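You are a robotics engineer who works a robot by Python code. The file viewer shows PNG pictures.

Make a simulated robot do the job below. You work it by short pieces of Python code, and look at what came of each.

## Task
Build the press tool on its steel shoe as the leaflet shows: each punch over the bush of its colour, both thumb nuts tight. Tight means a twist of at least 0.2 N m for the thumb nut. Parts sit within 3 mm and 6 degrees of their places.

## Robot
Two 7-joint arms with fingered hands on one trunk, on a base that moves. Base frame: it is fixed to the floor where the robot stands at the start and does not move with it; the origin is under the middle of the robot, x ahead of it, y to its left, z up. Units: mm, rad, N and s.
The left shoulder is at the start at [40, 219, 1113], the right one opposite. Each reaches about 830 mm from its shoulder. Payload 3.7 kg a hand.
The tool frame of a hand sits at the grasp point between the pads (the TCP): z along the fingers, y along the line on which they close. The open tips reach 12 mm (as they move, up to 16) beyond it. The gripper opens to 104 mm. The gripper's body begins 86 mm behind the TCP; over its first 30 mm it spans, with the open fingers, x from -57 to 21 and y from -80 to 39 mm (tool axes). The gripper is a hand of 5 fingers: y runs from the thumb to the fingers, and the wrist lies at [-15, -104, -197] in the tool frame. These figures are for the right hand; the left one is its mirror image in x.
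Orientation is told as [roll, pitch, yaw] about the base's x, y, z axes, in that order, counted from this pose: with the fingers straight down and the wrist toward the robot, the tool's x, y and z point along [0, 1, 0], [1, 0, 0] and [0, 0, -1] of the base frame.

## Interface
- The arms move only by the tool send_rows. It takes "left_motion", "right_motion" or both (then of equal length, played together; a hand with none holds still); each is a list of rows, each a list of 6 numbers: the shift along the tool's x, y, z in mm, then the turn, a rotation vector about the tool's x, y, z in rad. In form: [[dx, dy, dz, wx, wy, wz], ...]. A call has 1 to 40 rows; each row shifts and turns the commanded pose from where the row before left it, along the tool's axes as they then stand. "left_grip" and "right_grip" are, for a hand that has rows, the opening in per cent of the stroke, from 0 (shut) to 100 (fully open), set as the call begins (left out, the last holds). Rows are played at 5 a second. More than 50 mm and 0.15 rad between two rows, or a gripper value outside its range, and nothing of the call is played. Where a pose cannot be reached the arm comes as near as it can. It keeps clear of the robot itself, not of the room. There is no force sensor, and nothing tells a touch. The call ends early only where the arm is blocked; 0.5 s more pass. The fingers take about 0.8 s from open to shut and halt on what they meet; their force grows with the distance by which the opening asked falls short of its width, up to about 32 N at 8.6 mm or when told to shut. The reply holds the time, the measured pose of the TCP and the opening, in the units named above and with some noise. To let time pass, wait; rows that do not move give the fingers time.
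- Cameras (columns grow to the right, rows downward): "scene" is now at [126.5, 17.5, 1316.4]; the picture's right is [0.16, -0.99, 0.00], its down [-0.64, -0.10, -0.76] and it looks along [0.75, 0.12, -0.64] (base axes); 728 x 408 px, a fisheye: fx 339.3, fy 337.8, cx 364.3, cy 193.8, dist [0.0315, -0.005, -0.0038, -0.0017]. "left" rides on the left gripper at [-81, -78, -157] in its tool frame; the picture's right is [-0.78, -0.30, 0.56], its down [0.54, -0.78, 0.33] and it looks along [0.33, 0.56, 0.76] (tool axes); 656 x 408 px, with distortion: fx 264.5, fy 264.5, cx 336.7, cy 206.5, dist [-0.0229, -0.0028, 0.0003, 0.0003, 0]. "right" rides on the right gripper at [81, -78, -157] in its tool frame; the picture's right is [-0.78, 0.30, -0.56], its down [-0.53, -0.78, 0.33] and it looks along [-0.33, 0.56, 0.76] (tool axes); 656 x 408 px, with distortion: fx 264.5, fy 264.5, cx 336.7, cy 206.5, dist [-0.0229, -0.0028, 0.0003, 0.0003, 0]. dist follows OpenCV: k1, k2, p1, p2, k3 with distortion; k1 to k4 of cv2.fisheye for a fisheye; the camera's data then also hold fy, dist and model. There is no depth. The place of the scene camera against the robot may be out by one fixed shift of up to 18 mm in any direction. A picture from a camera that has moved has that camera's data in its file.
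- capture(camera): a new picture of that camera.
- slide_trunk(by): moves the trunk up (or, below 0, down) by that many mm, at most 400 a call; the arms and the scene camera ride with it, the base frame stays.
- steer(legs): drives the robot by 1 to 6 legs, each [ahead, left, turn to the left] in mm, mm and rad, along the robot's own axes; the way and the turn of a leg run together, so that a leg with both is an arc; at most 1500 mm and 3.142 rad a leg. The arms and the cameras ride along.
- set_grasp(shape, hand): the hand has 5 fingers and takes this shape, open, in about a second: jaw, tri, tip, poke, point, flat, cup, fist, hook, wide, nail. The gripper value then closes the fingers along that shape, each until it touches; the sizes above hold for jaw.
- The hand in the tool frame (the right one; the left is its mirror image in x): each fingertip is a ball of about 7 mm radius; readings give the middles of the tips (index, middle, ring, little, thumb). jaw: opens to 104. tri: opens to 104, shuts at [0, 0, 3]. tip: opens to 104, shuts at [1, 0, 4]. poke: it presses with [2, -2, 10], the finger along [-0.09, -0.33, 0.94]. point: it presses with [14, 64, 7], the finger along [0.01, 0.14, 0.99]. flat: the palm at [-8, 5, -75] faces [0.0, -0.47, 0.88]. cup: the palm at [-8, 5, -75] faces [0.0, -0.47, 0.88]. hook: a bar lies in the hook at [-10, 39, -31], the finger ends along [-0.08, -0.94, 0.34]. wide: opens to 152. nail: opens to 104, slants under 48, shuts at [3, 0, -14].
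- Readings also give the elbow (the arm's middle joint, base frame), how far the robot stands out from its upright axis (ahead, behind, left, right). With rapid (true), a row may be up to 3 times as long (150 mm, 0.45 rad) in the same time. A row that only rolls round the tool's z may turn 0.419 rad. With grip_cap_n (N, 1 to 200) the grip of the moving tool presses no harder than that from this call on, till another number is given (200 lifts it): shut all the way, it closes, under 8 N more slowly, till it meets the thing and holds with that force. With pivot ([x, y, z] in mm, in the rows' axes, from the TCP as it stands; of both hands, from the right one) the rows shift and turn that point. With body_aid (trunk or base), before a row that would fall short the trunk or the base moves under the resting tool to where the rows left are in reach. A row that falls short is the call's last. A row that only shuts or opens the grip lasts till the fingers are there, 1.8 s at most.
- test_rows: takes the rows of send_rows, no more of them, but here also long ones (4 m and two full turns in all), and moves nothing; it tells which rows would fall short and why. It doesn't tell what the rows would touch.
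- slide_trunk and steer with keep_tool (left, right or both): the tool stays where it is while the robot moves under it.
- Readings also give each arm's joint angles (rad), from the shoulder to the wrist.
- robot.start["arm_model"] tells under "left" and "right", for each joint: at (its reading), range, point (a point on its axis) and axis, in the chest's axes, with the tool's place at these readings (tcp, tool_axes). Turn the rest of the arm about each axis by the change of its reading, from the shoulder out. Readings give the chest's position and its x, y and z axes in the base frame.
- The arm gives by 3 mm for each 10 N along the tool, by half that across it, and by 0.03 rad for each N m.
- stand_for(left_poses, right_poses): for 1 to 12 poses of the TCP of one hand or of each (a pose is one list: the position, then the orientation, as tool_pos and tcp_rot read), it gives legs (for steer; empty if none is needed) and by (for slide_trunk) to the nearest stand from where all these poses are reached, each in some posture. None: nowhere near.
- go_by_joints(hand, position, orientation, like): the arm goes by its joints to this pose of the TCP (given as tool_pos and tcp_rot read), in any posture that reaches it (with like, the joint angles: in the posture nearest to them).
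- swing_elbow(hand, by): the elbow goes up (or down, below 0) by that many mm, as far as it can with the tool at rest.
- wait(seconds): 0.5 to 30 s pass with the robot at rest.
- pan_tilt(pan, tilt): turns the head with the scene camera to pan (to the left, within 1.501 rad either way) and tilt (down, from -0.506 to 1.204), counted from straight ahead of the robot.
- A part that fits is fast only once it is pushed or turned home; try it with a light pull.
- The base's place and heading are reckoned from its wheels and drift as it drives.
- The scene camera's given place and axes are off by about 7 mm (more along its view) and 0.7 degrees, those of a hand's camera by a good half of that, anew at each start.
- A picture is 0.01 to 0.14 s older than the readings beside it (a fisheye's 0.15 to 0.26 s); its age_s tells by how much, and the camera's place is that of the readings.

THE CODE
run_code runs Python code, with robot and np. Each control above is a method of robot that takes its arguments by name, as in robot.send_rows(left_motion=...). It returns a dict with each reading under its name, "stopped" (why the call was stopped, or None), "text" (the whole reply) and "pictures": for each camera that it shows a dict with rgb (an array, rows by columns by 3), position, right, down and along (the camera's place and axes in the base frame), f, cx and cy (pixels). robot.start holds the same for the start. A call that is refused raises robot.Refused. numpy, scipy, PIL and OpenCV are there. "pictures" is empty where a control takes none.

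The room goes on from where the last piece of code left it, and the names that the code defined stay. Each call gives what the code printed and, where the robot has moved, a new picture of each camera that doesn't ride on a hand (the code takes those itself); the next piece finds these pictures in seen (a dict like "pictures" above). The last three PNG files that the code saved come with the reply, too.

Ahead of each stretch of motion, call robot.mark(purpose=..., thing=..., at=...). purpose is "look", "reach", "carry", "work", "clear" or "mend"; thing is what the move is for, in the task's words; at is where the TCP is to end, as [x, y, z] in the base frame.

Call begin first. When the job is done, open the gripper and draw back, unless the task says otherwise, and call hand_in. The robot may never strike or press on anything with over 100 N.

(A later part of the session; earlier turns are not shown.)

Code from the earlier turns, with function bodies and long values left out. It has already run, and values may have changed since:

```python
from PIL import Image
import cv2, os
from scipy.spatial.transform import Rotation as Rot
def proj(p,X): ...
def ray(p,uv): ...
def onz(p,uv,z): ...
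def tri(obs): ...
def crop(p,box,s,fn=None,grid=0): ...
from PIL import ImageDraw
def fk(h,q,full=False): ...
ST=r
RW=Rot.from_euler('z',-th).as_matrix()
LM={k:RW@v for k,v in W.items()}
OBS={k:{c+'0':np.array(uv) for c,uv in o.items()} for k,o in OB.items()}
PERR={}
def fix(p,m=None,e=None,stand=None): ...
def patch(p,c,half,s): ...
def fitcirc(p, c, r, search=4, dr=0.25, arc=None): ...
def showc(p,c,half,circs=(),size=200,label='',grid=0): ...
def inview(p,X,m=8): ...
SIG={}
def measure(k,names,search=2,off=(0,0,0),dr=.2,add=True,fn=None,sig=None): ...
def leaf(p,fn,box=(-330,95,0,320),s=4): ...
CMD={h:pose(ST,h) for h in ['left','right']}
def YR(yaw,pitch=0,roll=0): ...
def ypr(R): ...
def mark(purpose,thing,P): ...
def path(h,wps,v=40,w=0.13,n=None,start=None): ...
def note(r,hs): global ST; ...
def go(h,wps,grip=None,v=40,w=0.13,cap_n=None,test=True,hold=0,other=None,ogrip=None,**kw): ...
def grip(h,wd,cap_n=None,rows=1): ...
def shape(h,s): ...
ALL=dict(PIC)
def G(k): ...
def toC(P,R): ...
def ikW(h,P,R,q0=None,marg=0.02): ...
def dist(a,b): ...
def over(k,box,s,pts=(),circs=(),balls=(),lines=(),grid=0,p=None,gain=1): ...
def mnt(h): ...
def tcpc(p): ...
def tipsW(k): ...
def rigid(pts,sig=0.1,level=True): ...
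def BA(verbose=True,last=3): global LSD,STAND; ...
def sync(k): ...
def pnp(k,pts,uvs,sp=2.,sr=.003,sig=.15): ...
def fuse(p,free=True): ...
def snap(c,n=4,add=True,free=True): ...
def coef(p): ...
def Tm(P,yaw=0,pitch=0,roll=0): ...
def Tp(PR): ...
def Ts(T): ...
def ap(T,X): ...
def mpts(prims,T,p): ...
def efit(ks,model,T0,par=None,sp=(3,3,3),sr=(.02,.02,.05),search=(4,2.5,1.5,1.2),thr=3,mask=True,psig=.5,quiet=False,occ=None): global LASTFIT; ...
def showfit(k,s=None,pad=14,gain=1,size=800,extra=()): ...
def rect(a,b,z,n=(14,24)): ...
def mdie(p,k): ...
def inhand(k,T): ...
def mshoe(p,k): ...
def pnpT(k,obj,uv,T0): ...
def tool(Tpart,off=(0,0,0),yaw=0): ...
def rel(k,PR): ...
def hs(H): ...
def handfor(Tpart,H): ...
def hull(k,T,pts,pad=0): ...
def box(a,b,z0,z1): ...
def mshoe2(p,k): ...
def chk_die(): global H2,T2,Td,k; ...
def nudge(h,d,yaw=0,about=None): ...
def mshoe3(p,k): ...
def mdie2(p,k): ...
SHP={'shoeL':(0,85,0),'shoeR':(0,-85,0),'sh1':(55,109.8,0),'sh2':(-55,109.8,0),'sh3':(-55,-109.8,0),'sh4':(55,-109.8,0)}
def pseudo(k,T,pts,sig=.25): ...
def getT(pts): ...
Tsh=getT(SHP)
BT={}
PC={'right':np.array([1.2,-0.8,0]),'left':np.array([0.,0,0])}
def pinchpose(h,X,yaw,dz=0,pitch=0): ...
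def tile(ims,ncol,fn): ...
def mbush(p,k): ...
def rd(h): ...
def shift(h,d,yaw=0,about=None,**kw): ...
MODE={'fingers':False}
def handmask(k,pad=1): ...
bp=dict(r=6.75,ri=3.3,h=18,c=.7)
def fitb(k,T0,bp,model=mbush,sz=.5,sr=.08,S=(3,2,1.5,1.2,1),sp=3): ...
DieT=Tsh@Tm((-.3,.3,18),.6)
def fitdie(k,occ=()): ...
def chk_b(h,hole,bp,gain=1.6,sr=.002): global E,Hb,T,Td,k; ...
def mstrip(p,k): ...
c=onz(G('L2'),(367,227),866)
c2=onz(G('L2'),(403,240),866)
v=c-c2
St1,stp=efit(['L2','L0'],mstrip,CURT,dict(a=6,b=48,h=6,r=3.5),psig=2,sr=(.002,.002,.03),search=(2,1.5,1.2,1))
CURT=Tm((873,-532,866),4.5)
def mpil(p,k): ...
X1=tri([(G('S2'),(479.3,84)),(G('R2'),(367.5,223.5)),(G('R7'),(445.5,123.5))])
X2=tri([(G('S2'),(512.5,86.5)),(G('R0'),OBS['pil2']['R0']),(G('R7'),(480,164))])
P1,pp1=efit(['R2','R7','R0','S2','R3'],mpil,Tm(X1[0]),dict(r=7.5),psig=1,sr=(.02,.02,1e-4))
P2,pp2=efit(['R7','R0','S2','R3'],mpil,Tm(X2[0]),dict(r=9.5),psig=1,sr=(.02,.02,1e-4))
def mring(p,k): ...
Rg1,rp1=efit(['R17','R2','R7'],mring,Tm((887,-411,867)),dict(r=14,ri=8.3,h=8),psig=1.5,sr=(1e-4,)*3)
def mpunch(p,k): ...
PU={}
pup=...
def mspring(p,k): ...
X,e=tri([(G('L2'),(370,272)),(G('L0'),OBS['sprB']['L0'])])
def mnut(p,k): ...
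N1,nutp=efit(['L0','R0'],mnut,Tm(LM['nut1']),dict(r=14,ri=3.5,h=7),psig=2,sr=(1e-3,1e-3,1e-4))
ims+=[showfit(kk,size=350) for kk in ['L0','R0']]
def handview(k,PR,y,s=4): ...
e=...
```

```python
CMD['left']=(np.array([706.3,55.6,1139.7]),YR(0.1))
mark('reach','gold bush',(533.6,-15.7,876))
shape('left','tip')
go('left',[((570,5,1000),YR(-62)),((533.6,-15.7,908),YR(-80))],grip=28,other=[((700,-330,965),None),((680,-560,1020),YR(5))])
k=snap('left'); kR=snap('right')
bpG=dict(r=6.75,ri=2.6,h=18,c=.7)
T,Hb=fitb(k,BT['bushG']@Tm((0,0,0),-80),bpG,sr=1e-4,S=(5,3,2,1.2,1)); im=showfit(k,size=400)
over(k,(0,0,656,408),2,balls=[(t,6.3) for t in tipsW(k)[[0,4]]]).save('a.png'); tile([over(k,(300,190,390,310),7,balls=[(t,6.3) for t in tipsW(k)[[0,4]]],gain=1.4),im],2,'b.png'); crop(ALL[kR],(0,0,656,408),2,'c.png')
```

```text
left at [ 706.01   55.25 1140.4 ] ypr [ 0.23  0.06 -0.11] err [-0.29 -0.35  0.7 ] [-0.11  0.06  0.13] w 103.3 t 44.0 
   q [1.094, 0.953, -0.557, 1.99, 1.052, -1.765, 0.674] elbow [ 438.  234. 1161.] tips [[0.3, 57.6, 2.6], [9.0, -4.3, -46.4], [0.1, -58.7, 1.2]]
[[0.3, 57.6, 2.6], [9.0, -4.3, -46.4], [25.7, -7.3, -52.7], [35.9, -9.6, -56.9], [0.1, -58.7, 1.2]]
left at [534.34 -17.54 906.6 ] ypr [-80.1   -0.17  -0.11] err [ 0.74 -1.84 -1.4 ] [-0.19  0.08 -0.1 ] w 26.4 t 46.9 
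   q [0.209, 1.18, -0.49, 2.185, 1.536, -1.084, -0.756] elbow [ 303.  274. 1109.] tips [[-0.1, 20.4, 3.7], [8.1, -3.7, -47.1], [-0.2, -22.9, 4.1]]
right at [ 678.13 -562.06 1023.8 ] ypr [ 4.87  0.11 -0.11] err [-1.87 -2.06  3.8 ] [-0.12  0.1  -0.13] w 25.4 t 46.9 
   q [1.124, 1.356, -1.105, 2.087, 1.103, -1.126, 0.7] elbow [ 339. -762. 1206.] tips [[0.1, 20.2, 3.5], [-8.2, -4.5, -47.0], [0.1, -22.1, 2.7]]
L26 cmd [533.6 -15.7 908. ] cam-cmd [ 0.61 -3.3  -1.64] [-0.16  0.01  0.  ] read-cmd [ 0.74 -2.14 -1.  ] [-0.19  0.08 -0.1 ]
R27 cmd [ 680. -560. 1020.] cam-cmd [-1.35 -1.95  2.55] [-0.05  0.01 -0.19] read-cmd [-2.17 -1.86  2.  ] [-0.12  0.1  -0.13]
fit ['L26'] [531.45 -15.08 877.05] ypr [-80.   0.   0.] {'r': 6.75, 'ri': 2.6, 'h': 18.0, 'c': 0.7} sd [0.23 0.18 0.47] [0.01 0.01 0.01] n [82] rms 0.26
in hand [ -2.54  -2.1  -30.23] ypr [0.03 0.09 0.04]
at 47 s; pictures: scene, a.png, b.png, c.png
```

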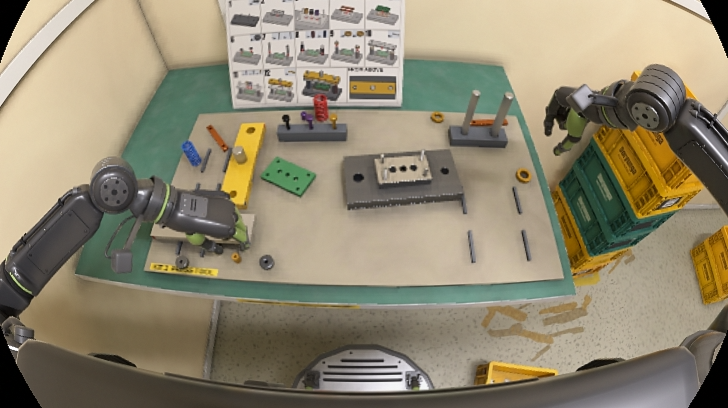

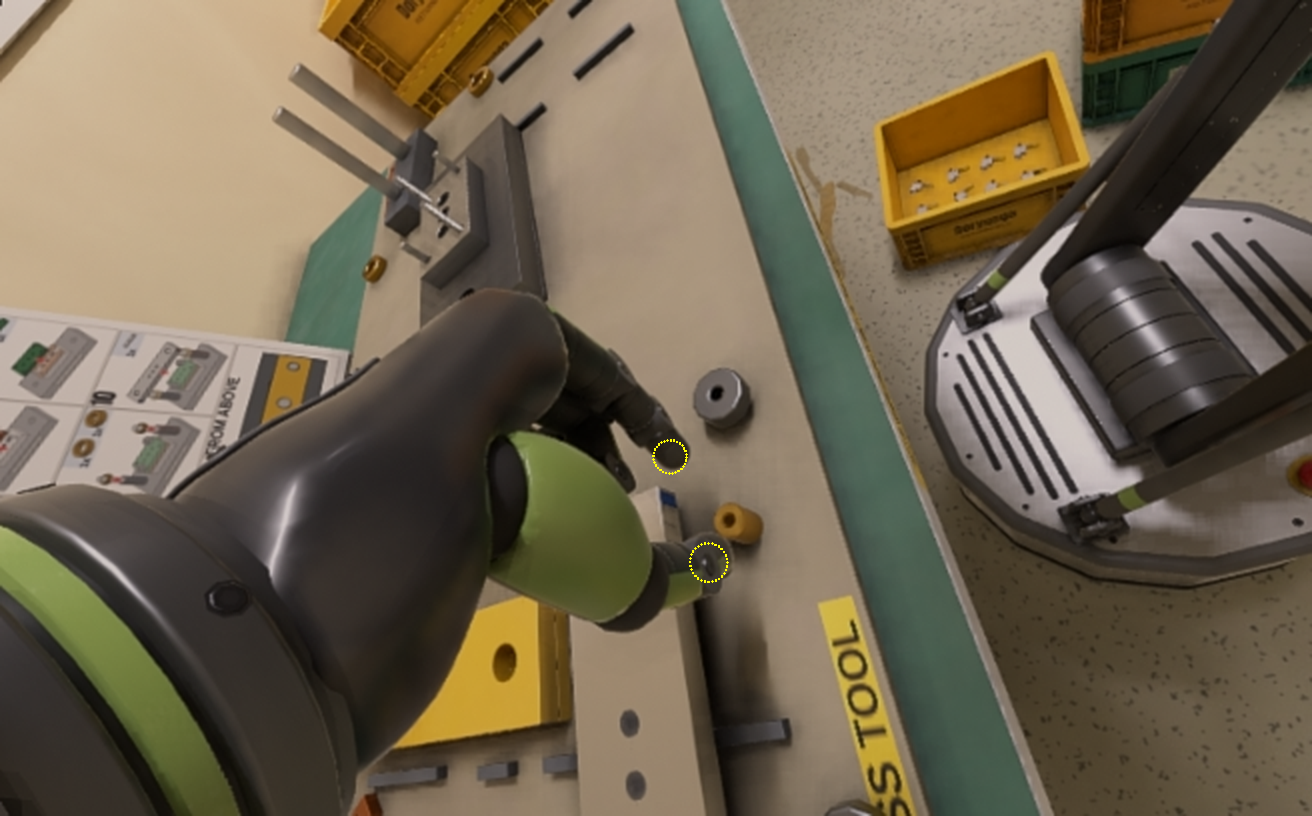

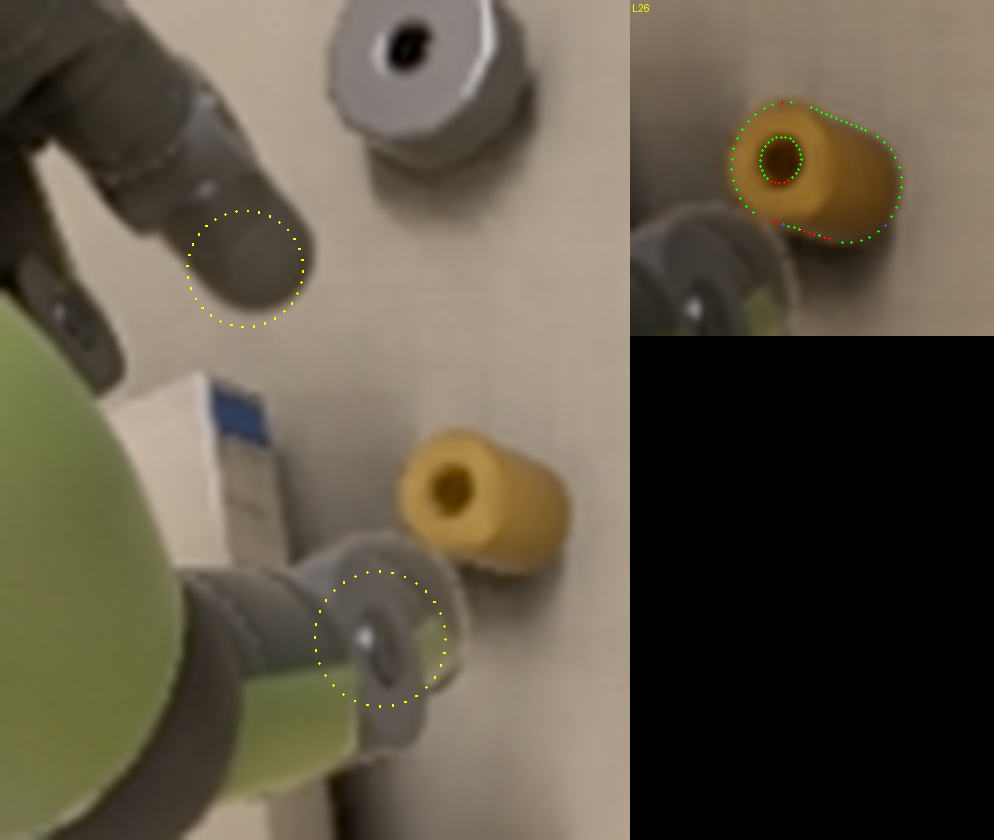

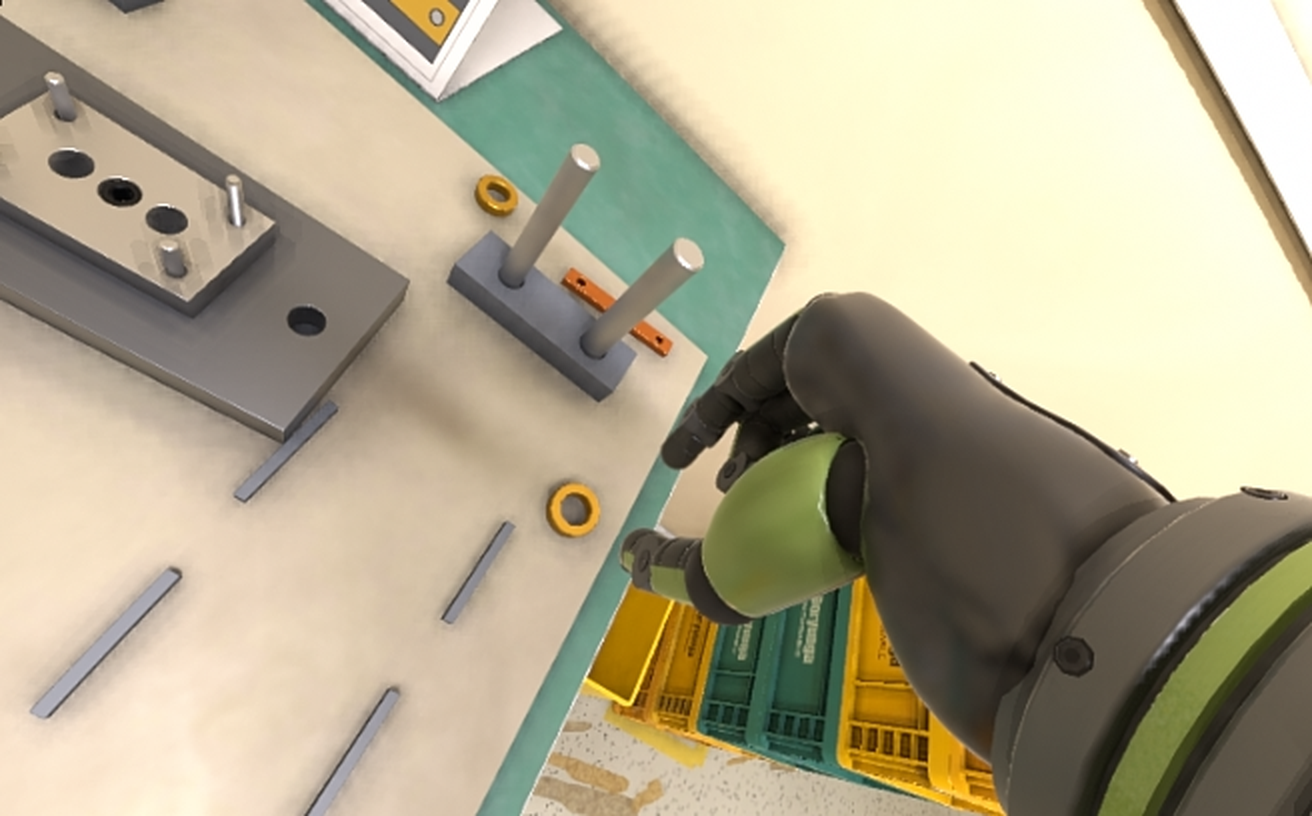

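```python
def addobj(name,ks,model,T,par,sig=.3,S=(3,2,1.5,1.2,1),reset=True):
    if reset or name not in OBS: OBS[name]={}
    LM[name]=T[:3,3].copy(); ims=[]
    for kk in ks:
        T1,_=efit(kk,model,T,par,psig=.01,sp=(4,4,2),sr=(1e-4,)*3,search=S,quiet=True); OBS[name][kk]=proj(G(kk),T1[:3,3])[0]; SIG[(name,kk)]=sig; ims.append(showfit(kk,size=170,pad=4))
    return ims
ims=addobj('bushG',['L0','R0','S2','L26'],mbush,BT['bushG'],bpG,S=(4,3,2,1.2,1))
ims+=addobj('nut1',['L0','R0','L26','S2'],mnut,N1,nutp,S=(4,3,2,1.2,1))
ims+=addobj('ring1',['R2','R7','R17','R27'],mring,Rg1,rp1)
Rg2=Tm(tri([(G('R3'),(344,151.7)),(G('R27'),(286.5,254))])[0]); Rg2,rp2=efit(['R3','R27'],mring,Rg2,dict(r=16.6,ri=10.7,h=9),psig=1,sr=(1e-4,)*3)
ims+=addobj('ring2',['R3','R27'],mring,Rg2,rp2)
ims+=addobj('pil1',['R2','R7','R27','L26'],mpil,P1,pp1)+addobj('pil2',['R7','R27','L26','R0'],mpil,P2,pp2)
ims+=addobj('bushK',['L2','R2','R7','R16','R17','R19'],mbush,Tm((899.2,-310.6,876.4)),bp)
tile(ims,10,'a.png')
for kk in ['R27','L26']:
    T,_=efit(kk,mshoe3,Tsh,occ={kk:[hull(kk,DieT,box(29,50,0,-18),2)]},sr=(.005,.005,.01)); pseudo(kk,T,SHP,.4 if kk=='R27' else .8)
measure('L26',['Yn','Hc'],search=3)
BA(last=4); Tsh=getT(SHP); print(Ts(Tsh)); print([(n,LM[n].round(1).tolist()) for n in ['bushG','nut1','ring1','ring2','pil1','pil2','bushK']])
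def ballpos(k,uv,z):
    p=G(k); P_,R_=ALL[k]['fused']; o=R_.T@(p['position']-P_); v=R_.T@ray(p,uv); return o+v*(z-o[2])/v[2]
print('L index',ballpos('L26',(300+257/7-.5,190+253/7-.5),3.7),ALL['L26']['tips'][0],'R index',ballpos('R17',(270+343/5-.5,160+331/5-.5),3.5),ALL['R17']['tips'][0])
```

```text
fit ['R3', 'R27'] [ 719.18 -578.14  868.42] ypr [-0.  0.  0.] {'r': 16.56, 'ri': 10.67, 'h': 9.0} sd [0.21 0.17 0.35] [0.01 0.01 0.01] n [71, 72] rms 0.29
fit ['R27'] [ 706.29 -313.36  882.38] ypr [ 5.76 -0.05  0.02] {} sd [0.28 0.2  0.68] [0.22 0.26 0.12] n [79] rms 0.11
fit ['L26'] [ 703.32 -313.88  884.7 ] ypr [ 6.01 -0.31  0.05] {} sd [0.99 1.46 0.75] [0.12 0.19 0.2 ] n [49] rms 0.15
left [-1.62  4.41  2.65 -2.88 -1.67  2.22] +- [1.1  1.02 1.33 1.92 1.85 1.98]
right [ 1.56  1.68 -1.64 -9.58  1.11 -0.98] +- [1.16 1.16 1.38 1.82 1.69 1.74]
chi2 116.0 dof 369
R17 2 rms 0.05 perr [-0.08  0.15 -0.05  0.33  0.16 -0.18] []
R19 1 rms 0.11 perr [ 0.24  0.8  -0.19  1.12 -0.16  0.73] []
L26 12 rms 0.58 perr [ 0.25 -0.07 -0.25 -0.47 -0.15 -0.56] []
R27 8 rms 0.13 perr [-0.57 -1.07  0.31 -0.46  0.65 -1.  ] []
[ 704.79 -313.91  883.45] ypr [5.73 0.   0.  ]
[('bushG', [533.3, -14.4, 877.1]), ('nut1', [527.4, -72.3, 873.9]), ('ring1', [884.2, -409.8, 867.8]), ('ring2', [718.1, -578.0, 868.5]), ('pil1', [819.9, -457.2, 998.1]), ('pil2', [819.2, -527.1, 997.6]), ('bushK', [898.8, -309.5, 876.6])]
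L index [-0.29 20.85  3.7 ] [-0.1 20.4  3.7] R index [ 0.52 21.79  3.5 ] [-0.1 20.6  3.5]
at 47 s; pictures: a.png
```

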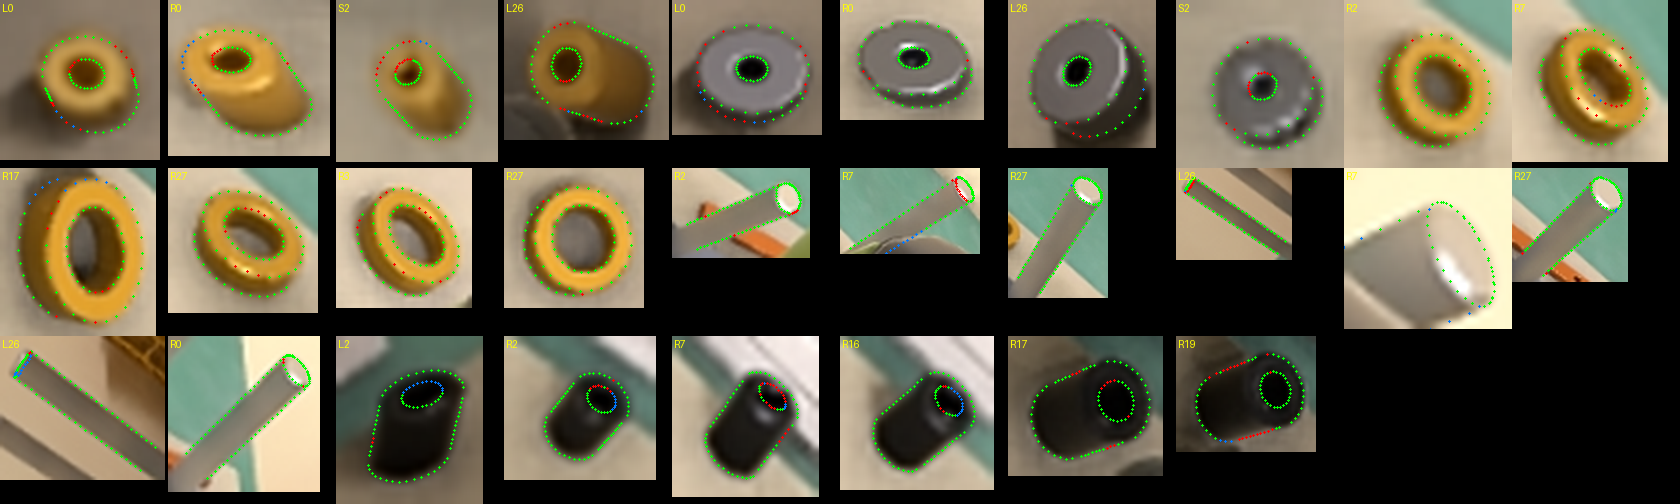

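```python
PC['right']=np.array([1.3,.5,0]); PC['left']=np.array([.2,-.3,0]); DieT=Tsh@Tm((-.3,.3,18),.65)
k='L26'; g=rel(k,pinchpose('left',LM['bushG'],-80,-1.1))
go('left',[((g[0][0],g[0][1],890),None),g],v=12)
k=snap('left'); T,Hb=fitb(k,Tm(LM['bushG'],-80),bpG,sr=1e-4,sz=.7)
tile([over(k,(290,200,380,310),7,gain=1.3),showfit(k,size=400)],2,'a.png')
```

```text
left at [533.03 -13.03 877.8 ] ypr [-79.98  -0.17   0.  ] err [-0.14 -0.37  1.08] [-0.27 -0.   -0.01] w 26.4 t 48.5 
   q [0.157, 1.164, -0.515, 2.135, 1.506, -1.033, -0.819] elbow [ 295.  273. 1102.] tips [[-0.1, 20.4, 3.7], [8.1, -3.7, -47.1], [-0.2, -22.9, 4.1]]
L28 cmd [533.17 -12.66 876.72] cam-cmd [-0.98 -0.8   0.71] [-0.19  0.07 -0.01] read-cmd [-0.14 -0.67  1.48] [-0.27 -0.   -0.01]
fit ['L28'] [532.01 -14.47 877.43] ypr [-80.  -0.   0.] {'r': 6.75, 'ri': 2.6, 'h': 18.0, 'c': 0.7} sd [0.33 0.26 0.59] [0.01 0.01 0.01] n [83] rms 0.23
in hand [ 1.24 -1.11  0.09] ypr [-0.02  0.03 -0.01]
at 49 s; pictures: scene, a.png
```

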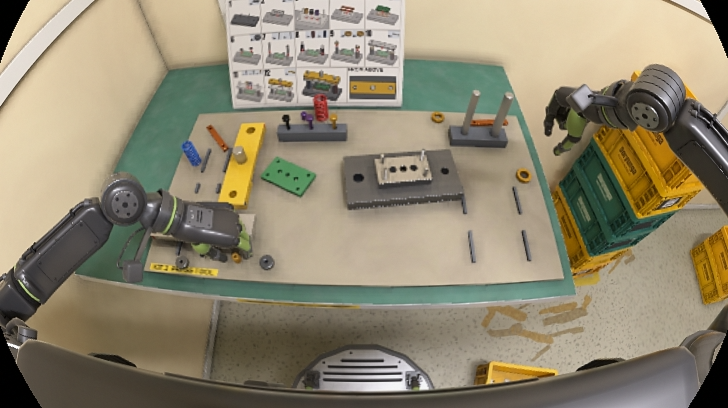

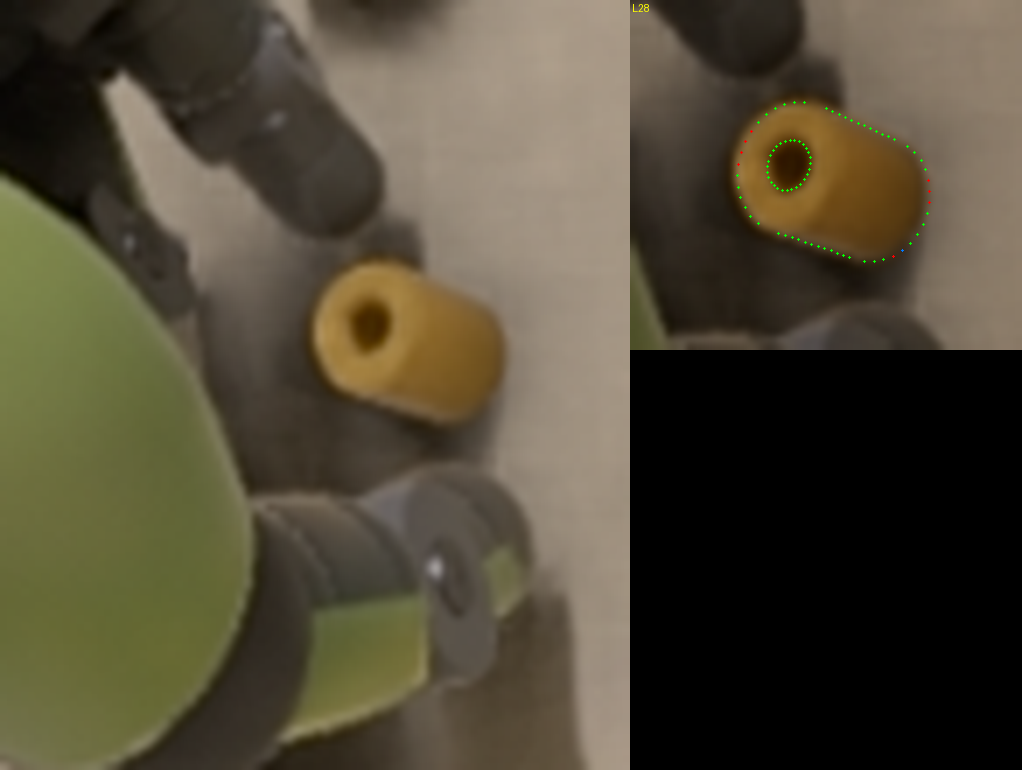

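```python
d=pinchpose('left',T[:3,3],-80,-1.1)[0]-ALL[k]['fused'][0]
shift('left',d*[.7,.7,1])
grip('left',0,cap_n=7)
k=snap('left'); T,Hb=fitb(k,T,bpG,sz=.3); im0=showfit(k,size=400)
g=handfor(Tm(ap(DieT,(0,-20,18+10)),-84),inhand(k,Tm(T[:3,3],-80))); mark('carry','gold bush',g[0]-[0,0,16])
go('left',[nudge('left',(0,0,25)),((580,-100,950),None),(g[0]+[-8,15,32],g[1]),g],v=38)
k=snap('left'); T,Hb=fitb(k,Tp(ALL[k]['fused'])@Hb,bpG); im1=showfit(k,size=400)
def mdie3(p,k):
    cp=ap(np.linalg.inv(DieT),G(k)['position']); sx=np.sign(cp[0])*28.9; sy=np.sign(cp[1])*49.9
    m=[('c',(0,y,0),7.5) for y in (-20,0,20)]+rect(28.9,49.9,0)
    if abs(cp[0])>60: m+=[('l',(sx,-49.9,-18),(sx,49.9,-18))]
    if abs(cp[1])>80: m+=[('l',(-28.9,sy,-18),(28.9,sy,-18))]
    return m
def fitdie(k,occ=()):
    MODE['fingers']=True; T,_=efit(k,mdie3,DieT,sr=(.003,.003,.005),sp=(2,2,1),occ={k:list(occ)}); MODE['fingers']=False; return T
Td=fitdie(k,[hull(k,T,box(8,8,0,-18),1)]); E=ap(T,(0,0,-18))-ap(Td,(0,-20,0)); print('E',E); im2=showfit(k,size=800)
kR=snap('right'); Td2=fitdie(kR); over(kR,(0,20,180,170),5,circs=[(ap(Td2@np.linalg.inv(Td)@T,(0,0,z)),6.75) for z in (-.7,-17.3)]).save('b.png')
tile([im0,im1,im2],3,'a.png')
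```

```text
left at [531.56 -13.73 876.9 ] ypr [-79.98  -0.17  -0.11] err [-1.17 -0.25  1.19] [-0.29  0.11 -0.01] w 26.4 t 49.0 
   q [0.154, 1.162, -0.517, 2.138, 1.501, -1.03, -0.815] elbow [ 295.  273. 1098.] tips [[-0.1, 20.4, 3.7], [8.1, -3.7, -47.1], [-0.2, -22.9, 4.1]]
   wanted [-0.43 -0.82 -1.01] read [-1.47 -0.7  -0.9 ]
left at [531.66 -13.76 877.  ] ypr [-79.98  -0.17   0.  ] err [-1.08 -0.29  1.29] [-0.27 -0.   -0.01] w 9.2 t 50.5 
   q [0.154, 1.162, -0.517, 2.138, 1.501, -1.03, -0.815] elbow [ 295.  273. 1098.] tips [[-0.3, 13.2, 4.1], [7.5, -3.6, -52.9], [-0.2, -11.2, 2.9]]
L29 cmd [532.74 -13.47 875.71] cam-cmd [-0.84 -1.64  2.01] [-0.26  0.13  0.05] read-cmd [-1.08 -0.59  1.69] [-0.27 -0.   -0.01]
fit ['L29'] [533.7  -14.4  877.44] ypr [-80.03  -2.66   1.46] {'r': 6.75, 'ri': 2.6, 'h': 18.0, 'c': 0.7} sd [0.2  0.18 0.3 ] [0.96 0.67 0.01] n [55] rms 0.20
in hand [0.59 1.42 0.72] ypr [-0.07 -2.62  1.47]
left at [ 703.29 -332.14  929.1 ] ypr [-83.88  -0.06  -0.06] err [-1.92  0.94  0.37] [-0.02  0.04  0.08] w 8.2 t 54.3 
   q [0.948, 0.086, -0.946, 1.34, 1.126, -1.3, -0.529] elbow [ 522.   -4. 1057.] tips [[-0.3, 13.2, 4.1], [9.4, -4.0, -54.9], [-0.2, -11.2, 2.9]]
L30 cmd [ 705.21 -333.08  928.73] cam-cmd [-2.   -0.17  1.37] [-0.03  0.06  0.23] read-cmd [-1.92  0.64  0.77] [-0.02  0.04  0.08]
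fit ['L30'] [ 705.97 -333.08  930.06] ypr [-83.9   -0.69  -0.11] {'r': 6.75, 'ri': 2.6, 'h': 18.0, 'c': 0.7} sd [0.3  0.27 0.48] [1.01 0.78 0.01] n [52] rms 0.23
in hand [0.34 1.81 0.76] ypr [-0.02 -0.63 -0.06]
fit ['L30'] [ 704.93 -315.6   901.86] ypr [ 6.47 -0.26 -0.02] {} sd [0.1  0.06 0.22] [0.14 0.14 0.1 ] n [149] rms 0.17
E [-1.23  2.17 10.2 ]
R31 cmd [ 680. -560. 1020.] cam-cmd [-2.12 -2.91  2.31] [-0.02  0.01 -0.21] read-cmd [-1.16 -3.35  1.5 ] [-0.12  0.1  -0.13]
fit ['R31'] [ 705.32 -311.69  901.64] ypr [ 6.37 -0.06  0.05] {} sd [0.14 0.21 0.37] [0.14 0.15 0.12] n [157] rms 0.19
at 54 s; pictures: scene, b.png, a.png
```

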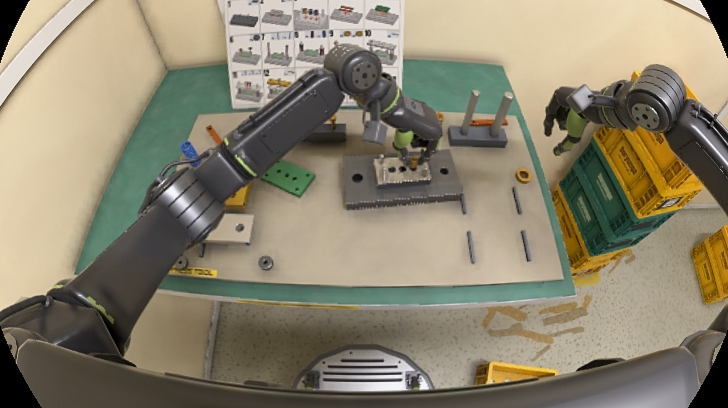

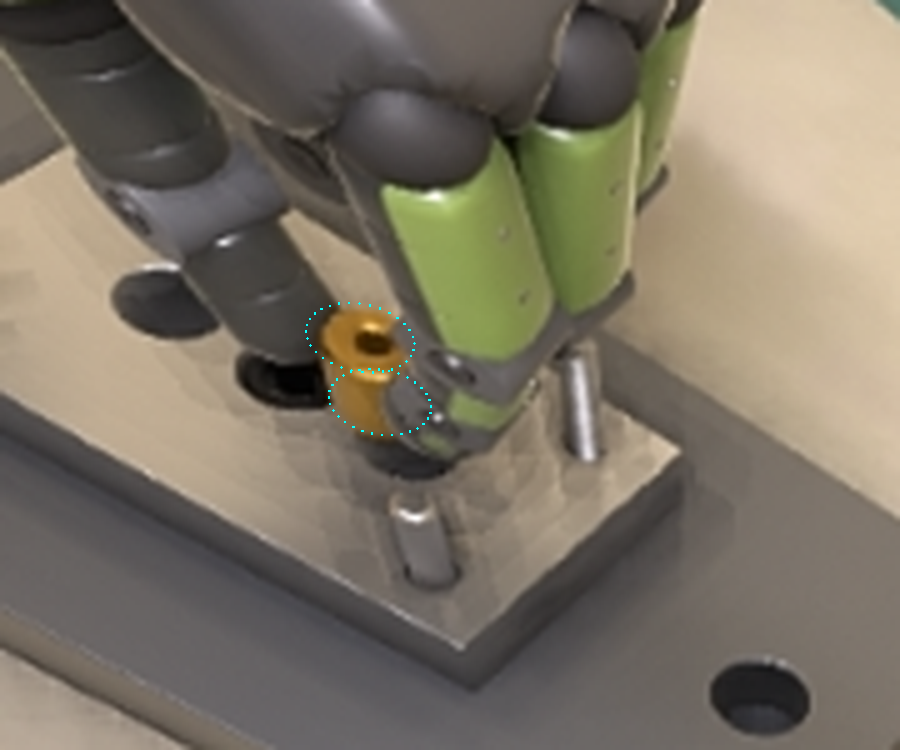

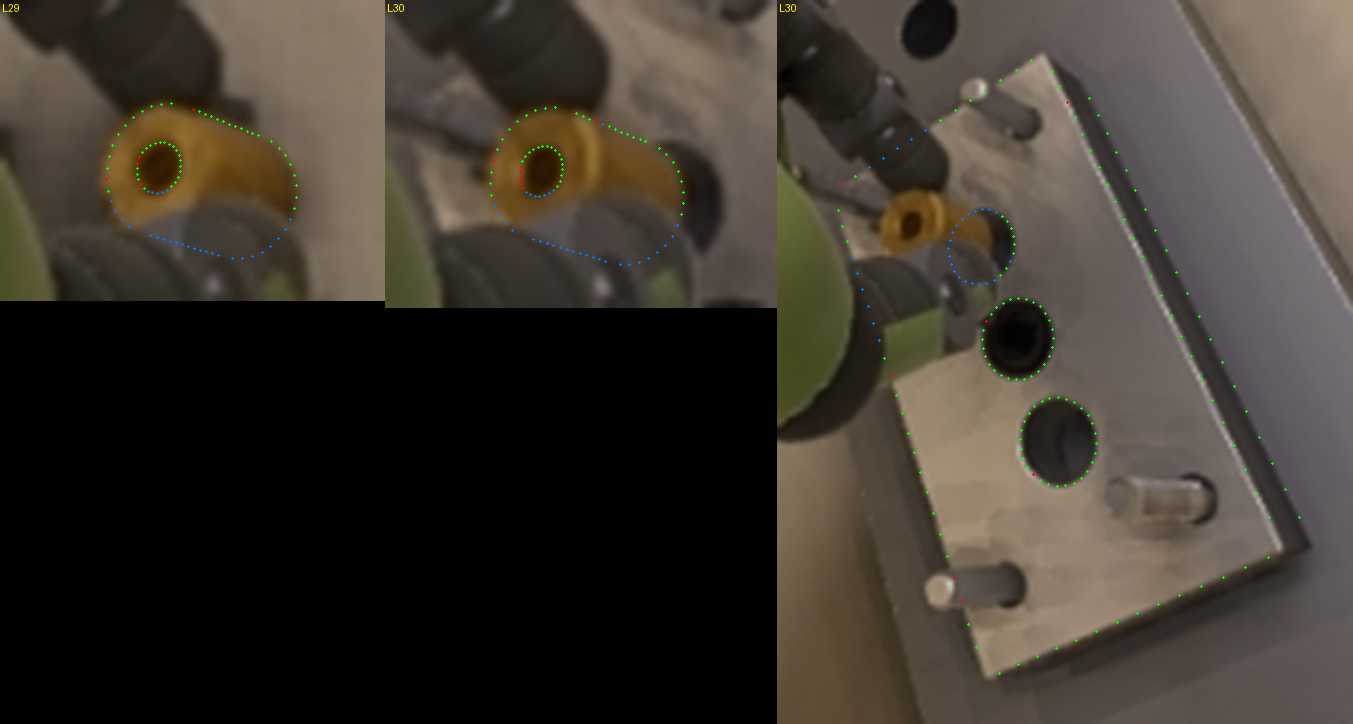

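```python
def G(k):
    q=fix(ALL[k]); C=ALL[k].get('corr')
    if C is not None:
        q['position']=ap(C,q['position'])
        for a in ['right','down','along']: q[a]=C[:3,:3]@q[a]
    return q
def HP(k):
    # hand pose that goes with G(k)
    p=ALL[k]; T=Tp(p['fused']); e=PERR.get(k)
    if e is not None:
        Rm=Rot.from_rotvec(e[3:]).as_matrix(); T[:3,3]=p['position']+e[:3]+Rm@(T[:3,3]-p['position']); T[:3,:3]=Rm@T[:3,:3]
    return p.get('corr',np.eye(4))@T
def tipsW(k): return ap(HP(k),ALL[k]['tips']) if 'fused' in ALL[k] else tcpc(ALL[k])[0]+ALL[k]['tips']@tcpc(ALL[k])[1].T
def inhand(k,T): return np.linalg.inv(HP(k))@T
def rel(k,PR):
    T=Tp(ALL[k]['cmd'])@np.linalg.inv(HP(k))@Tp(PR); return T[:3,3].copy(),T[:3,:3].copy()
def anchor(k,Tfit,Tref): ALL[k]['corr']=Tref@np.linalg.inv(Tfit)@ALL[k].get('corr',np.eye(4))
anchor('L30',Td,DieT); anchor('R31',Td2,DieT)
T,Hb=fitb('L30',HP('L30')@Hb,bpG)
X,e=tri([(G('L30'),proj(G('L30'),T[:3,3])[0]),(G('R31'),(373/5-.5,20+341/5-.5))]); print(X,e,T[:3,3],ap(DieT,(0,-20,0)))
crop(ALL['R31'],(55,70,100,120),16,'a.png',grid=5)
```

```text
fit ['L30'] [ 705.62 -331.1   929.67] ypr [-84.    -0.67  -0.55] {'r': 6.75, 'ri': 2.6, 'h': 18.0, 'c': 0.7} sd [0.3  0.27 0.48] [1.03 0.78 0.01] n [52] rms 0.23
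in hand [0.33 1.83 0.78] ypr [-0.02 -0.62 -0.25]
[ 706.68 -331.91  927.98] [array([-0.1,  0.1]), array([-0.1,  0.1])] [ 705.62 -331.1   929.67] [ 706.68 -333.52  901.45]
at 54 s; pictures: a.png
```

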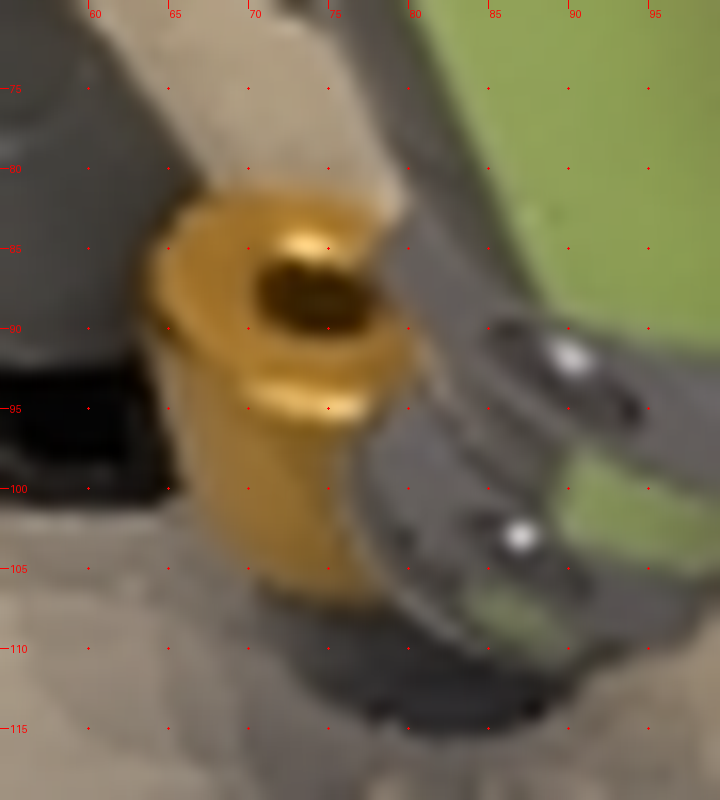

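```python
def mbush(p,k): return [('c',(0,0,-p['c']),p['r'],'far'),('c',(0,0,-p['c']),p['ri']),('y',(0,0),p['r'],-p['h']+2,-2,12),('c',(0,0,-p['h']+p['c']),p['r'],'near')]
T,_=efit(['L30','R31'],mbush,Tm((706.6,-331.9,928.6),-84),bpG,psig=.05,sr=(.03,.03,1e-4),search=(1.5,1.2,1),occ={'R31':[[(77,86),(80,80),(100,100),(90,112),(76,104),(76,96),(80,91)]]})
tile([showfit('L30',size=400),showfit('R31',size=400)],2,'b.png')
Hb=inhand('L30',T); print(hs(Hb)); E=ap(T,(0,0,-18))-ap(DieT,(0,-20,0)); print('E',E)
shift('left',(-E[0],-E[1]*.85,1.8-E[2]),v=5)
def chk_b(h,hole,bp,gain=1.3,sr=.002):
    global k,T,Hb,Td,E
    k=snap(h); T,Hb=fitb(k,HP(k)@Hb,bp,sr=sr,sz=.1); im1=showfit(k,size=500,gain=gain)
    Td=fitdie(k,[hull(k,T,box(8,8,0,-18),1)]); E=ap(T,(0,0,-18))-ap(Td,(0,hole,0)); print('bottom - hole',E,'top',ap(T,(0,0,0))-ap(Td,(0,hole,0)))
    tile([im1,showfit(k,size=800)],2,'a.png')
chk_b('left',-20,bpG)
```

```text
fit ['L30', 'R31'] [ 706.43 -332.03  928.53] ypr [-84.03   1.89  -1.74] {'r': 6.76, 'ri': 2.52, 'h': 17.99, 'c': 0.72} sd [0.1  0.08 0.11] [0.62 0.55 0.01] n [53, 58] rms 0.21
[ 1.33  2.55 -0.36] ypr [-0.04  1.94 -1.44]
E [-0.86  2.03  9.1 ]
left at [ 703.5  -334.28  920.2 ] ypr [-83.88   0.06  -0.17] err [-2.57  0.53 -1.23] [0.09 0.17 0.08] w 8.2 t 55.1 
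   q [0.941, 0.079, -0.951, 1.325, 1.121, -1.286, -0.539] elbow [ 520.   -8. 1054.] tips [[-0.3, 13.2, 4.1], [9.4, -4.0, -54.9], [-0.2, -11.2, 2.9]]
   wanted [ 0.86 -1.72 -7.3 ] read [ 0.22 -2.14 -8.9 ]
L32 cmd [ 706.07 -334.81  921.43] cam-cmd [-2.64 -0.37  0.98] [-0.05  0.19  0.12] read-cmd [-2.57  0.23 -0.83] [0.09 0.17 0.08]
fit ['L32'] [ 707.21 -335.57  921.06] ypr [-83.95   1.91  -1.53] {'r': 6.75, 'ri': 2.6, 'h': 18.0, 'c': 0.7} sd [0.11 0.12 0.1 ] [0.11 0.11 0.01] n [50] rms 0.27
in hand [ 1.01  2.47 -0.37] ypr [-0.04  1.93 -1.42]
fit ['L32'] [ 705.18 -315.35  901.23] ypr [ 6.42 -0.23  0.03] {} sd [0.1  0.06 0.22] [0.15 0.14 0.1 ] n [131] rms 0.18
bottom - hole [-0.75  0.2   1.86] top [-0.21 -0.34 19.84]
at 55 s; pictures: scene, b.png, a.png
```

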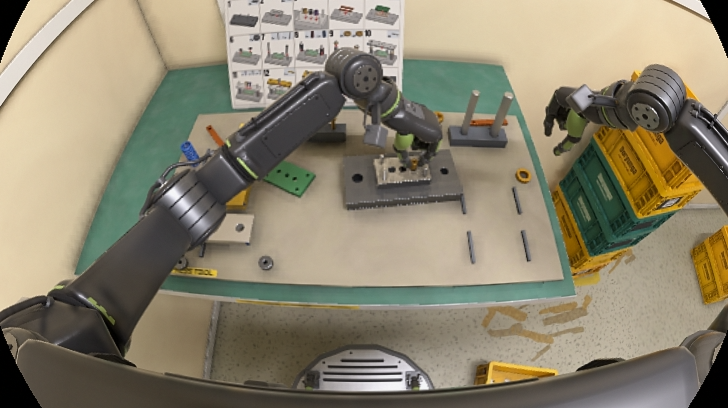

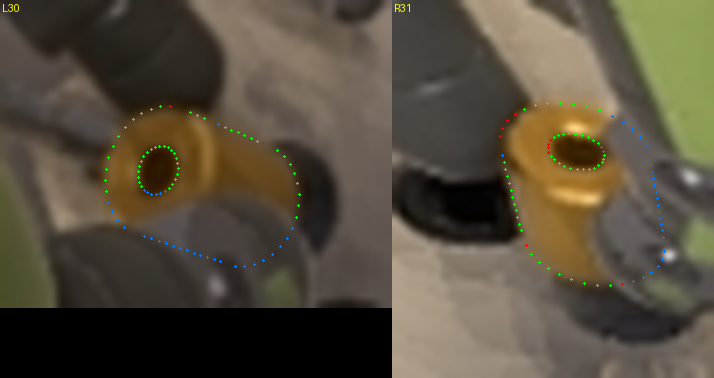

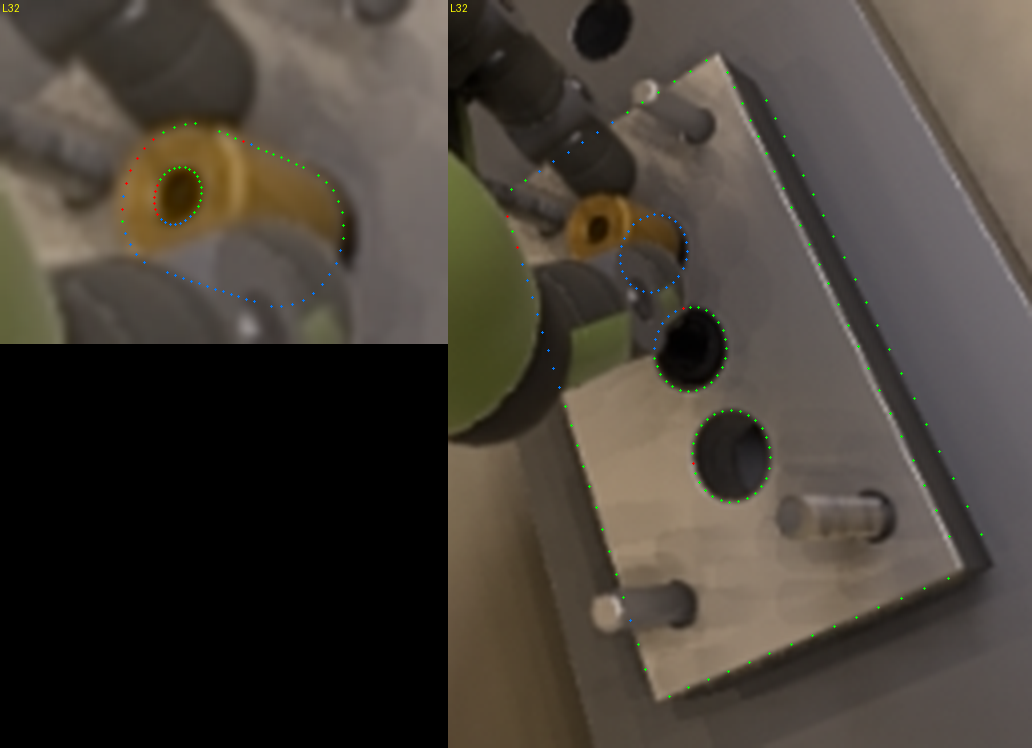

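```python
go('left',[nudge('left',(.5,0,-1)),nudge('left',(.5,0,-8.3))],v=3)
chk_b('left',-20,bpG)
kR=snap('right'); crop(ALL[kR],(40,55,130,135),8,'b.png')
```

```text
left at [ 704.23 -334.35  914.6 ] ypr [-83.82  -0.11  -0.11] err [-2.34  0.45  1.47] [-0.08  0.09  0.14] w 8.2 t 56.0 
   q [0.93, 0.077, -0.955, 1.309, 1.117, -1.272, -0.553] elbow [ 521.   -8. 1054.] tips [[-0.3, 13.2, 4.1], [9.4, -4.0, -54.9], [-0.2, -11.2, 2.9]]
L33 cmd [ 706.57 -334.81  913.13] cam-cmd [-2.47 -1.34  2.92] [-0.06  0.04  0.14] read-cmd [-2.34  0.15  1.87] [-0.08  0.09  0.14]
fit ['L33'] [ 707.82 -335.83  914.05] ypr [-83.93   1.84  -1.48] {'r': 6.75, 'ri': 2.6, 'h': 18.0, 'c': 0.7} sd [0.12 0.11 0.1 ] [0.11 0.11 0.01] n [49] rms 0.26
in hand [ 1.    2.48 -0.37] ypr [-0.04  1.92 -1.42]
fit ['L33'] [ 704.85 -315.4   901.58] ypr [ 6.46 -0.22 -0.01] {} sd [0.1  0.06 0.21] [0.14 0.14 0.1 ] n [123] rms 0.17
bottom - hole [ 0.2  -0.03 -5.51] top [ 0.73 -0.55 12.47]
R34 cmd [ 680. -560. 1020.] cam-cmd [-2.16 -2.8   2.32] [-0.03  0.01 -0.21] read-cmd [-1.25 -3.31  1.5 ] [-0.12  0.1  -0.13]
at 56 s; pictures: scene, a.png, b.png
```

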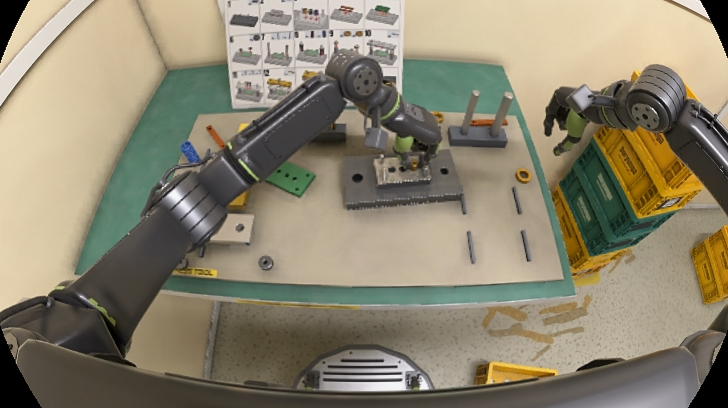

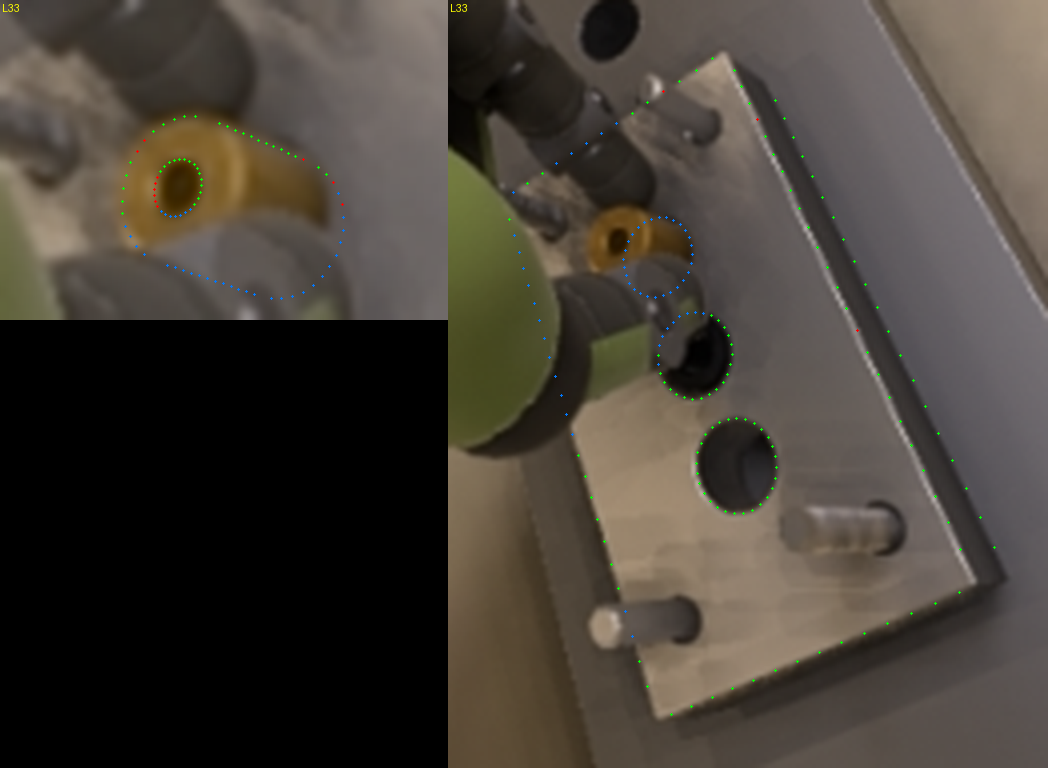

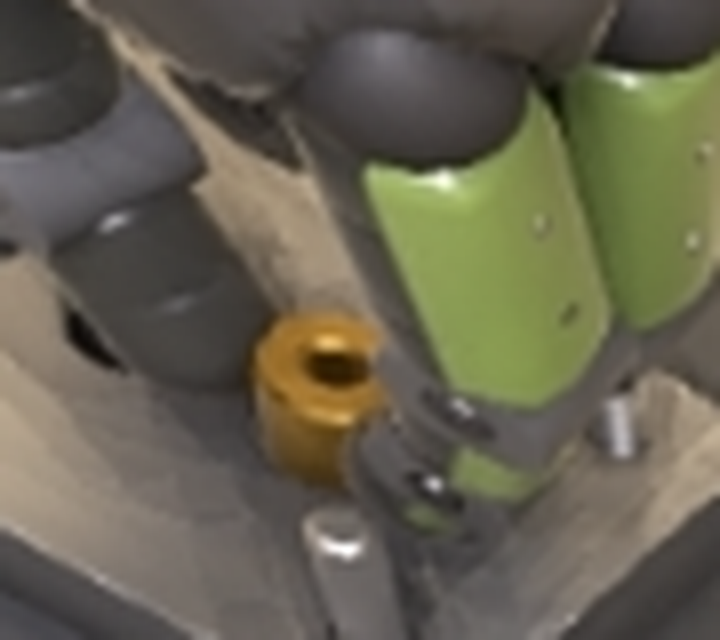

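```python
mark('clear','gold bush',(706,-334,950))
go('left',[nudge('left',(0,0,.5))],grip=26,hold=1)
BT['bushP'],_=efit(['L2','R2'],mbush,BT['bushP'],dict(r=6.75,ri=1.85,h=18,c=.7),psig=.05,sr=(1e-4,)*3,search=(2,1.5,1))
mark('reach','purple bush',BT['bushP'][:3,3])
go('left',[nudge('left',(0,0,35)),((760,-260,975),YR(-55)),((880,-104,965),YR(-5)),((884,-102,942),YR(-3))],v=38)
k=snap('left'); bpP=dict(r=6.75,ri=1.85,h=18,c=.7)
T,Hb=fitb(k,BT['bushP'],bpP,sr=1e-4,sz=.5,S=(5,3,2,1.2,1)); im=showfit(k,size=400)
for n in 'KP': Tq,_=efit(k,mpunch,PU[n],pup,psig=.05,sp=(3,3,.5),sr=(1e-4,)*3); print(hs(inhand(k,Tq)))
kR=snap('right'); over(k,(200,100,560,408),3).save('a.png'); tile([im,crop(ALL[kR],(0,20,160,170),5)],2,'b.png')
```

```text
left at [ 704.28 -334.48  914.9 ] ypr [-83.82  -0.06  -0.06] err [-2.29  0.32  1.27] [-0.02  0.04  0.14] w 24.4 t 57.4 
   q [0.932, 0.075, -0.955, 1.309, 1.117, -1.272, -0.553] elbow [ 521.   -8. 1054.] tips [[0.2, 21.5, 4.3], [9.5, -2.9, -47.9], [0.9, -20.6, 2.5]]
fit ['L2', 'R2'] [ 883.91 -102.15  876.89] ypr [-0.  0.  0.] {'r': 6.73, 'ri': 1.86, 'h': 18.0, 'c': 0.7} sd [0.15 0.08 0.24] [0.01 0.01 0.01] n [81, 84] rms 0.16
left at [ 881.17 -101.7   943.3 ] ypr [-2.92  0.29 -0.17] err [-2.83  0.3   1.3 ] [-0.16  0.29  0.08] w 24.4 t 60.7 
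   q [0.993, 0.274, -0.75, 1.187, 0.478, -1.283, 0.506] elbow [ 523.   55. 1074.] tips [[0.2, 21.5, 4.3], [9.5, -3.3, -47.0], [0.9, -20.6, 2.5]]
L35 cmd [ 884. -102.  942.] cam-cmd [-3.31 -2.76  2.47] [-0.03  0.19  0.11] read-cmd [-2.83  0.    1.7 ] [-0.16  0.29  0.08]
fit ['L35'] [ 884.08 -103.    876.9 ] ypr [-0. -0.  0.] {'r': 6.75, 'ri': 1.85, 'h': 18.0, 'c': 0.7} sd [0.2  0.17 0.48] [0.01 0.01 0.01] n [84] rms 0.22
in hand [  1.93  -0.15 -66.23] ypr [ 2.95 -0.14  0.06]
fit ['L35'] [825.87 -78.67 922.8 ] ypr [-0.  0. -0.] {'r': 7.7, 'h': 7.47, 'rs': 3.83} sd [0.1  0.27 0.48] [0.01 0.01 0.01] n [56] rms 0.23
[-57.56  21.1  -20.44] ypr [ 2.95 -0.14  0.05]
fit ['L35'] [ 824.99 -128.44  922.46] ypr [0. 0. 0.] {'r': 7.67, 'h': 7.47, 'rs': 3.84} sd [0.1  0.16 0.48] [0.01 0.01 0.01] n [50] rms 0.23
[-55.89 -28.65 -20.83] ypr [ 2.95 -0.14  0.06]
R36 cmd [ 680. -560. 1020.] cam-cmd [-2.08 -2.8   2.32] [-0.04  0.02 -0.22] read-cmd [-1.12 -3.25  1.5 ] [-0.12  0.1  -0.24]
at 61 s; pictures: scene, a.png, b.png
```

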